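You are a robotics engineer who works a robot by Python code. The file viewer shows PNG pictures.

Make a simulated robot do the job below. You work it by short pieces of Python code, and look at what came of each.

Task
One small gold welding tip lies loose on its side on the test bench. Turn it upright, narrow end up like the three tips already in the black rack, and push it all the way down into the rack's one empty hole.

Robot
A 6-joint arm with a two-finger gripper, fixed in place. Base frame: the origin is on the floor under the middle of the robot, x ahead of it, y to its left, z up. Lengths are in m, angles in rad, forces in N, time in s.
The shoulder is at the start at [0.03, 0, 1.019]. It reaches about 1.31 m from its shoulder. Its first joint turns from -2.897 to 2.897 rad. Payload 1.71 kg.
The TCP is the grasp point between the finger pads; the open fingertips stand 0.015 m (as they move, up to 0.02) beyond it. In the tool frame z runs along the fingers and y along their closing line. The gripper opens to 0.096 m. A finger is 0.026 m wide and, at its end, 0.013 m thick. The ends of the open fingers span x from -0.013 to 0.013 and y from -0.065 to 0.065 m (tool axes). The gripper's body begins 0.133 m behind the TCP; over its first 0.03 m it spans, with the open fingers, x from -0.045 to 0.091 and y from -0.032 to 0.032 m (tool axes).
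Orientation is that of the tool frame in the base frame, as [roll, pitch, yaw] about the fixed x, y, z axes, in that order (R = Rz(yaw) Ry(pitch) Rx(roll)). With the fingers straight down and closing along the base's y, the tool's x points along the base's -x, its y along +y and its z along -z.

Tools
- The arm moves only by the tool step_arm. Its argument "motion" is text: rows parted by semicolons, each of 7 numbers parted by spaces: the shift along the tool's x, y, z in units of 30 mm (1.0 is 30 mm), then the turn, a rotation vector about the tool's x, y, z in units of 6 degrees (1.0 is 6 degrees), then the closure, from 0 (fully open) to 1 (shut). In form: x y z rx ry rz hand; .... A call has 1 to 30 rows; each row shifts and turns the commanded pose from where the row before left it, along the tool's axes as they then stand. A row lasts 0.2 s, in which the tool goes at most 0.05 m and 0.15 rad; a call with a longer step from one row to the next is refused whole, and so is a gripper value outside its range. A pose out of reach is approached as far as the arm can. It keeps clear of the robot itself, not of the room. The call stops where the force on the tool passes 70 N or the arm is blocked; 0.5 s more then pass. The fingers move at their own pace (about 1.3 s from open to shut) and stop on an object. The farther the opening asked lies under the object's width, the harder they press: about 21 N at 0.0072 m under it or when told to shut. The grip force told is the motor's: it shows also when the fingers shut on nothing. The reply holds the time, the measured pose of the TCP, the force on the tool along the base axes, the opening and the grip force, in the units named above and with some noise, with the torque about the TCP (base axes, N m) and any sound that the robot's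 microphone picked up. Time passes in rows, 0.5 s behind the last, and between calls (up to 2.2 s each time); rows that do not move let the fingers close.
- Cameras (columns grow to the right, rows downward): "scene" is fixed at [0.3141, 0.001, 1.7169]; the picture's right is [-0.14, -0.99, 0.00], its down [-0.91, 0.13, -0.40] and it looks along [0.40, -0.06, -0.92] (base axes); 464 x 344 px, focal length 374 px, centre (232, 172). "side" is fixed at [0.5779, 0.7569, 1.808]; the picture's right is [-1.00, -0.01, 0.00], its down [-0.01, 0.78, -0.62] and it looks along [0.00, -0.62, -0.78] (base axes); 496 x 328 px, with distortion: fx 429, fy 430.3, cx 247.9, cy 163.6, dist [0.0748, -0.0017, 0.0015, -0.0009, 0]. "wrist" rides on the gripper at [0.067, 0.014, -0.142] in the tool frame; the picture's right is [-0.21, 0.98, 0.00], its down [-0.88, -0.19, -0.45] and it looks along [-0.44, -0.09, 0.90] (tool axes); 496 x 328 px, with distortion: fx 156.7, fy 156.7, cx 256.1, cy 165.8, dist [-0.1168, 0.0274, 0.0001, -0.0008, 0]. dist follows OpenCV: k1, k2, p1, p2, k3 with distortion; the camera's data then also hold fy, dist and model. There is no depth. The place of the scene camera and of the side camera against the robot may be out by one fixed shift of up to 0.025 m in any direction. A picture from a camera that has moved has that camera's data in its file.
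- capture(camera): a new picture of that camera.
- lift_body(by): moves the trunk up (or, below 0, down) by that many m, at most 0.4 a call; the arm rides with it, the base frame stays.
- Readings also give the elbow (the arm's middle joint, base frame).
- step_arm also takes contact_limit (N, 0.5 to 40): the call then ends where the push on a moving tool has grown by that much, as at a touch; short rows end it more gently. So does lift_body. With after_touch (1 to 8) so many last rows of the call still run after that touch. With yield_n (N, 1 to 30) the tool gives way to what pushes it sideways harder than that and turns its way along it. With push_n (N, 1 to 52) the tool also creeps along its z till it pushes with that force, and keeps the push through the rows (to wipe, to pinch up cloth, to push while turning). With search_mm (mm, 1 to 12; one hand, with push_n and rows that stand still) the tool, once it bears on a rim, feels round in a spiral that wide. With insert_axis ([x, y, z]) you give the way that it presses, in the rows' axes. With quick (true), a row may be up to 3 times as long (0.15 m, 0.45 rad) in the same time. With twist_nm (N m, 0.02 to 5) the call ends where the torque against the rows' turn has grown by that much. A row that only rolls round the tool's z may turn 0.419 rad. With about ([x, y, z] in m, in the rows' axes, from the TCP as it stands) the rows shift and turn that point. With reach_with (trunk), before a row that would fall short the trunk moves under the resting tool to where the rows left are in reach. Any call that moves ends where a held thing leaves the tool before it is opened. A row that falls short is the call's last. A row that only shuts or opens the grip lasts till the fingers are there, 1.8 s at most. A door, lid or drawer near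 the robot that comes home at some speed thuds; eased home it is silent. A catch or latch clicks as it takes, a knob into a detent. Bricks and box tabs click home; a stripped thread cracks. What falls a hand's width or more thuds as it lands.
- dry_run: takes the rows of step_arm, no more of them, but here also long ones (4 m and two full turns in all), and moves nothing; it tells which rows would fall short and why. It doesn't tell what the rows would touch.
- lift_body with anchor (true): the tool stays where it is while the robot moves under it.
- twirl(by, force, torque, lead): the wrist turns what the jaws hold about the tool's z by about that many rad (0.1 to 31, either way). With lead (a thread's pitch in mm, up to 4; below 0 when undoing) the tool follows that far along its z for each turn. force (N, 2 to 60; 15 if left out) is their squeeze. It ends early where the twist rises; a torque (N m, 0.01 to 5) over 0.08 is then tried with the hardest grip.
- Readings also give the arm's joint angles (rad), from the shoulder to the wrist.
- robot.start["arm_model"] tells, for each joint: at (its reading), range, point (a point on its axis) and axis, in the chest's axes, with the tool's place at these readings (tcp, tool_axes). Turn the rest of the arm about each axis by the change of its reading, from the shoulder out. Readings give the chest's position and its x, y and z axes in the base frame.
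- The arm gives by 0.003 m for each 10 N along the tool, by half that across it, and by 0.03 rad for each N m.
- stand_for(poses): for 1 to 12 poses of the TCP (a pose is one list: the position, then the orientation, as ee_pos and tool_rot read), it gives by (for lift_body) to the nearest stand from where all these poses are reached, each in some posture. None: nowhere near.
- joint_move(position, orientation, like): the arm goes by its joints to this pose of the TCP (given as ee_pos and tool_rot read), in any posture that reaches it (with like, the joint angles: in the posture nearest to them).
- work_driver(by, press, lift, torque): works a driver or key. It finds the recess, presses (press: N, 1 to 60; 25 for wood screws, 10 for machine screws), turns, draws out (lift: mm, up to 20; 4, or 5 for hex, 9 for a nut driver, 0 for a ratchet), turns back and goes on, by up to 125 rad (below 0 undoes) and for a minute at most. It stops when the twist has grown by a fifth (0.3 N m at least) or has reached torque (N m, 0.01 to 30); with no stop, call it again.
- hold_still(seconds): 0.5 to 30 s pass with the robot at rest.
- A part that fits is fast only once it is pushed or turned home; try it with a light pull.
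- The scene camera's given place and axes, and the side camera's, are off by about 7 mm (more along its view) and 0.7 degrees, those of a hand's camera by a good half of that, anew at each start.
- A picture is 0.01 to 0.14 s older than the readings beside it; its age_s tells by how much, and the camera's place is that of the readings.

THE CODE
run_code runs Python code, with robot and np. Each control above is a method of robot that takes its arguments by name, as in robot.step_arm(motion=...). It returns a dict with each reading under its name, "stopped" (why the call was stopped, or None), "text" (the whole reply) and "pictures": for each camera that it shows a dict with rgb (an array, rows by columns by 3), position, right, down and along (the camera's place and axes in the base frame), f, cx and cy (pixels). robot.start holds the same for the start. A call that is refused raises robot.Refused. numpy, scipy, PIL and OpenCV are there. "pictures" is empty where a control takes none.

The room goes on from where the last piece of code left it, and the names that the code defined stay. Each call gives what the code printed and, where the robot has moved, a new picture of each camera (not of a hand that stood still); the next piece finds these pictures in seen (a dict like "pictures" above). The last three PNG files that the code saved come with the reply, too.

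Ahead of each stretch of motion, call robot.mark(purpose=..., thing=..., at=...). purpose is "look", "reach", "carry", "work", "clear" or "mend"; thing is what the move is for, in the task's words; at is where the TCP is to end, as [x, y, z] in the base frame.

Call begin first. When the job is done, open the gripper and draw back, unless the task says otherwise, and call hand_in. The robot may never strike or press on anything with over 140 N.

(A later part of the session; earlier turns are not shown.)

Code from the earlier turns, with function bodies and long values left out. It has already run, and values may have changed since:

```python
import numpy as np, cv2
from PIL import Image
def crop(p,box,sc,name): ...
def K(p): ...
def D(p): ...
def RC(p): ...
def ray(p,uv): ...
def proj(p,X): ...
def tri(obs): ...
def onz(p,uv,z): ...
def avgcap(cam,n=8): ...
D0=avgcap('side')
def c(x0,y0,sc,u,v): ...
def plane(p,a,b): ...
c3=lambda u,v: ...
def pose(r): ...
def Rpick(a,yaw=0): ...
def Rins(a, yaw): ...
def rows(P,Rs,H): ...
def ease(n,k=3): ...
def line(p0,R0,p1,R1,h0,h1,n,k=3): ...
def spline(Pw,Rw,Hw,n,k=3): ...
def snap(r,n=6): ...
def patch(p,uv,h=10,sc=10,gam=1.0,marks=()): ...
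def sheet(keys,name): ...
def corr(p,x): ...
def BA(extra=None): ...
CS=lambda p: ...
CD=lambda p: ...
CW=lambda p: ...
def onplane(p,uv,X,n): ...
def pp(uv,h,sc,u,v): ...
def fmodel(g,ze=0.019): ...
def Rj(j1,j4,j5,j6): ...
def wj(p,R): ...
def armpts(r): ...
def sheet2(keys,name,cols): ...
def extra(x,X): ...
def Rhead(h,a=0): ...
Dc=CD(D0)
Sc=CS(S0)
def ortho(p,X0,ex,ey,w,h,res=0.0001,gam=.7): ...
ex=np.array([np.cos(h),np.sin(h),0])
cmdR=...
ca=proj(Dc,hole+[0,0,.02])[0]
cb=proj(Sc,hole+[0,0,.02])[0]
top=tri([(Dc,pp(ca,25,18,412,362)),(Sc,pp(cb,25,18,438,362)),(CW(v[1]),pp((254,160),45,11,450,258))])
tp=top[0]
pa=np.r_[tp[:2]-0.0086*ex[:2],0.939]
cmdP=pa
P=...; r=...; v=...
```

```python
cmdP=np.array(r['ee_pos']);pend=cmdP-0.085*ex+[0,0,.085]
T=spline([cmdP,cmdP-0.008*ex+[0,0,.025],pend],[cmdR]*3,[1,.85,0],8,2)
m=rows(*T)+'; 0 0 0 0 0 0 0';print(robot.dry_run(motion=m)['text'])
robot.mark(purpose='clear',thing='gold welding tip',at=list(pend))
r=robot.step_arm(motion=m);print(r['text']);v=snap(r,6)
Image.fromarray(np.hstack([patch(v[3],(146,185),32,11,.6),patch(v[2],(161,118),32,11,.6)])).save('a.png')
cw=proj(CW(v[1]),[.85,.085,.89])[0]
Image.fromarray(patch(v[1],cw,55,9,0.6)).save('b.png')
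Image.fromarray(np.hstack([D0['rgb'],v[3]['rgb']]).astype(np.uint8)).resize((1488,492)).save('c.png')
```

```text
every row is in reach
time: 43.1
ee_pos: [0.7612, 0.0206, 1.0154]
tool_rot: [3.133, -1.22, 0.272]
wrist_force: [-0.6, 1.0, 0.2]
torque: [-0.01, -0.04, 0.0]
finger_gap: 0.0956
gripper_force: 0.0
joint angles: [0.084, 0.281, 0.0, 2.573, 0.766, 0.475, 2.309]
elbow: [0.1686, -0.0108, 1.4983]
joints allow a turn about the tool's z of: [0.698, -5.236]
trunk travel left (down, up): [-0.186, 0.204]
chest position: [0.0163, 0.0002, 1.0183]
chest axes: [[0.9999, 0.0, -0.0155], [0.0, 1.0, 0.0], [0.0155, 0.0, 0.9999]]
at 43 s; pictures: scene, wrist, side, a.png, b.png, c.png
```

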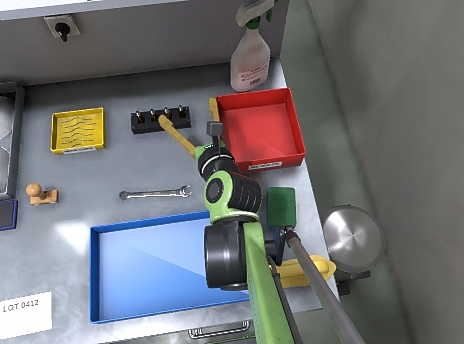

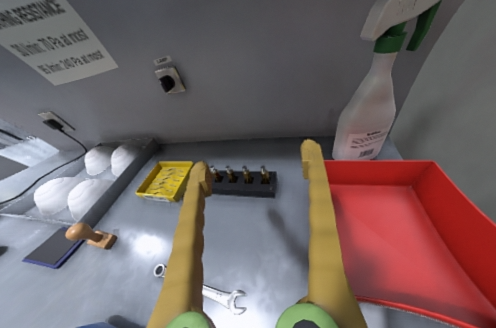

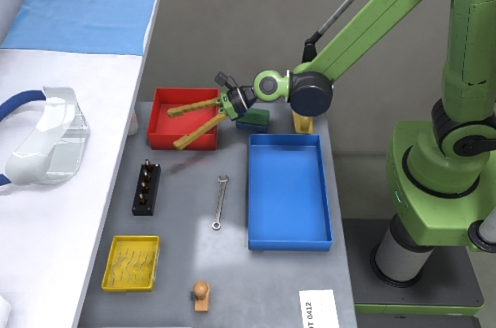

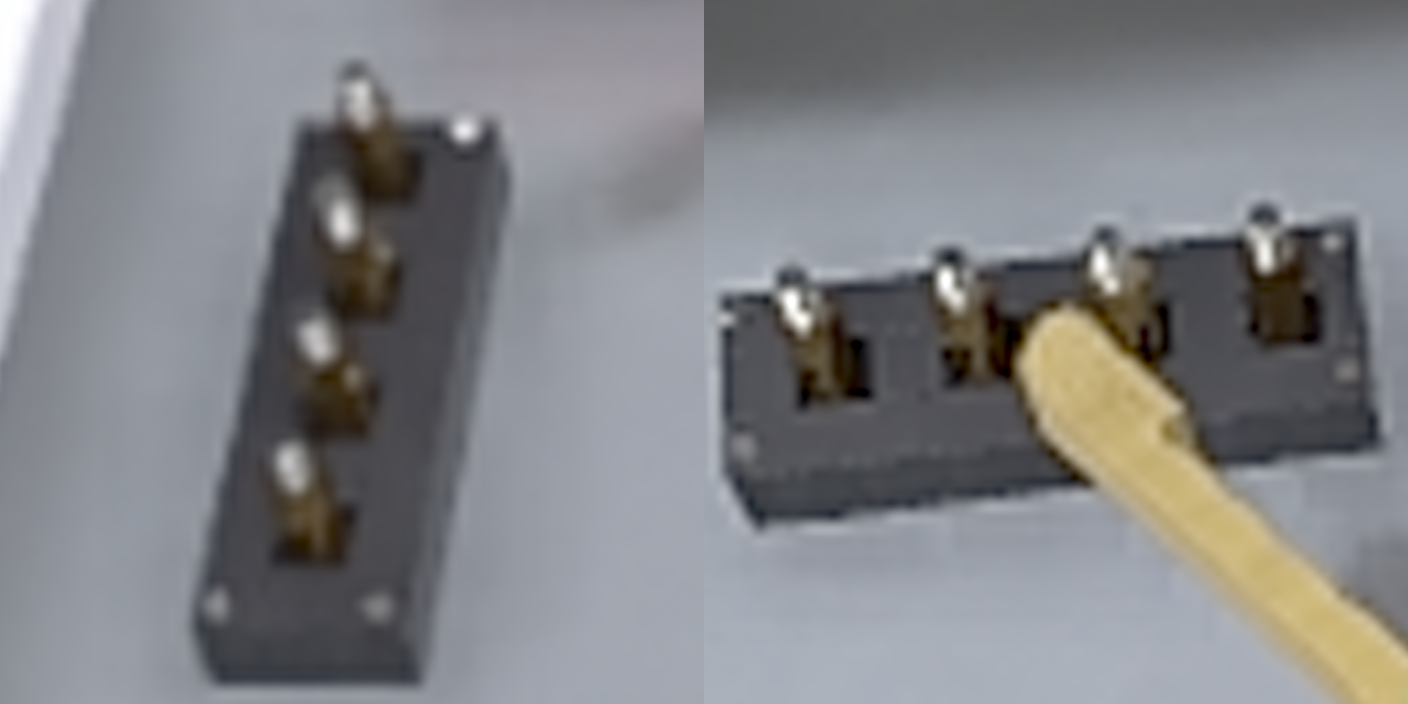

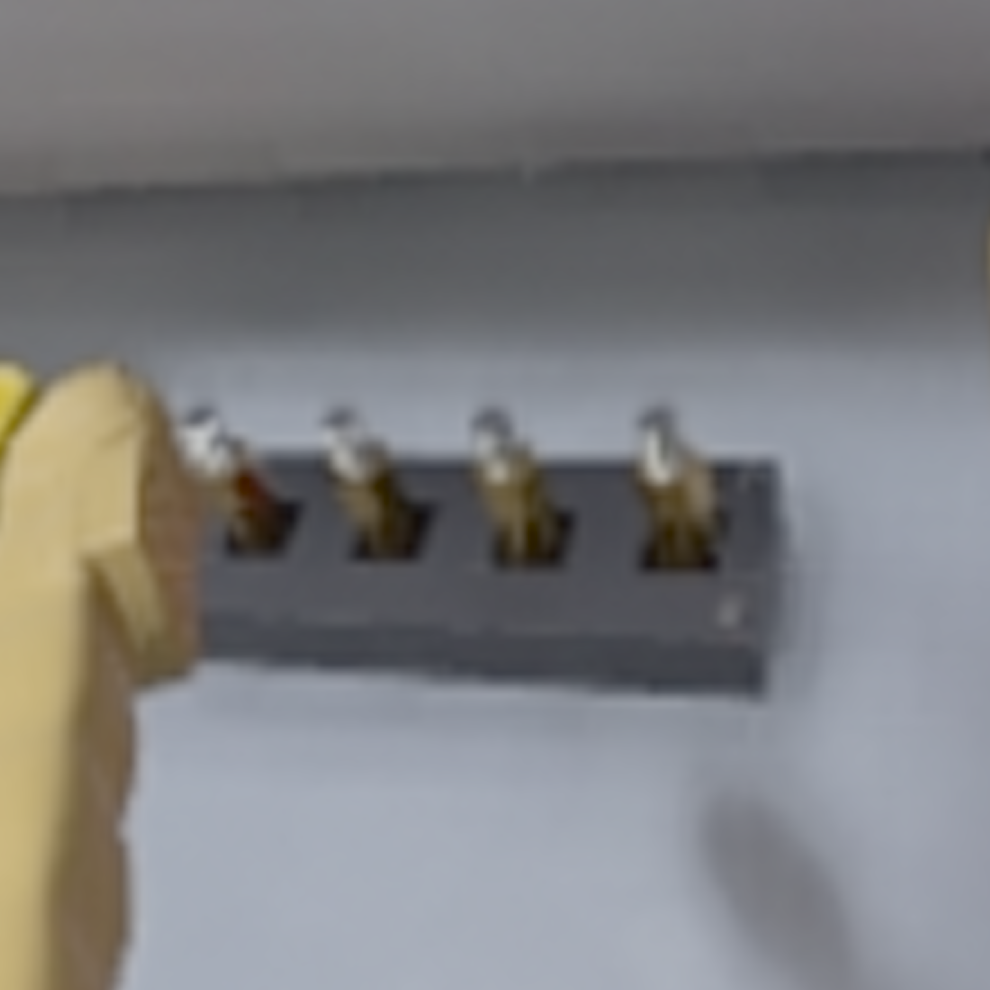

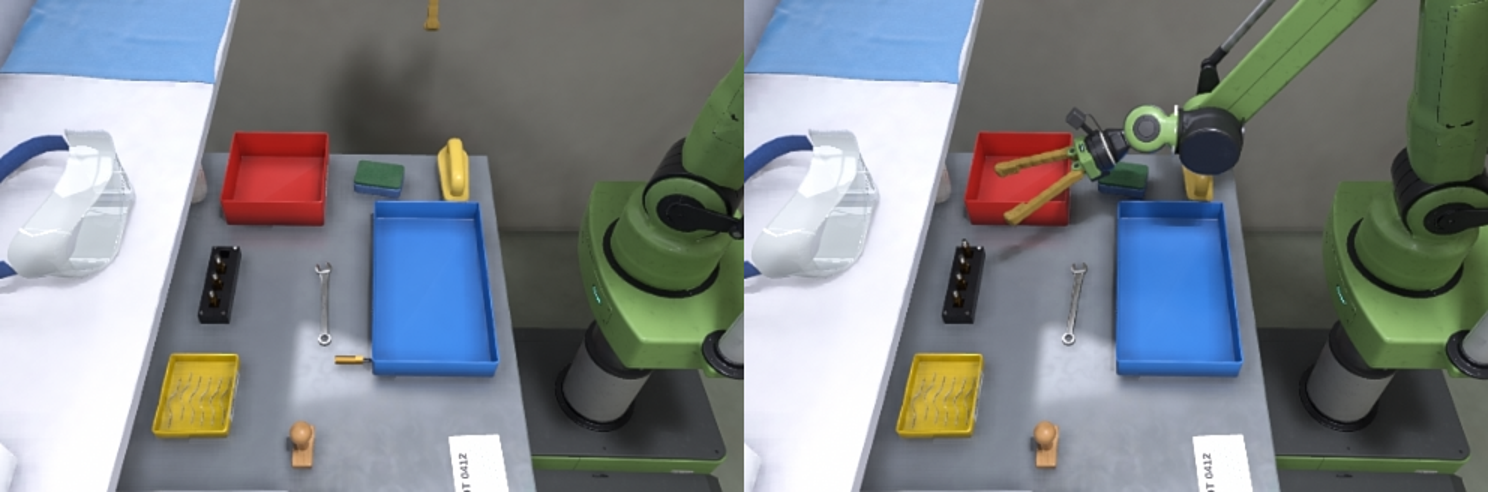

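Request:
hand_in()

```text
Handed in.
```

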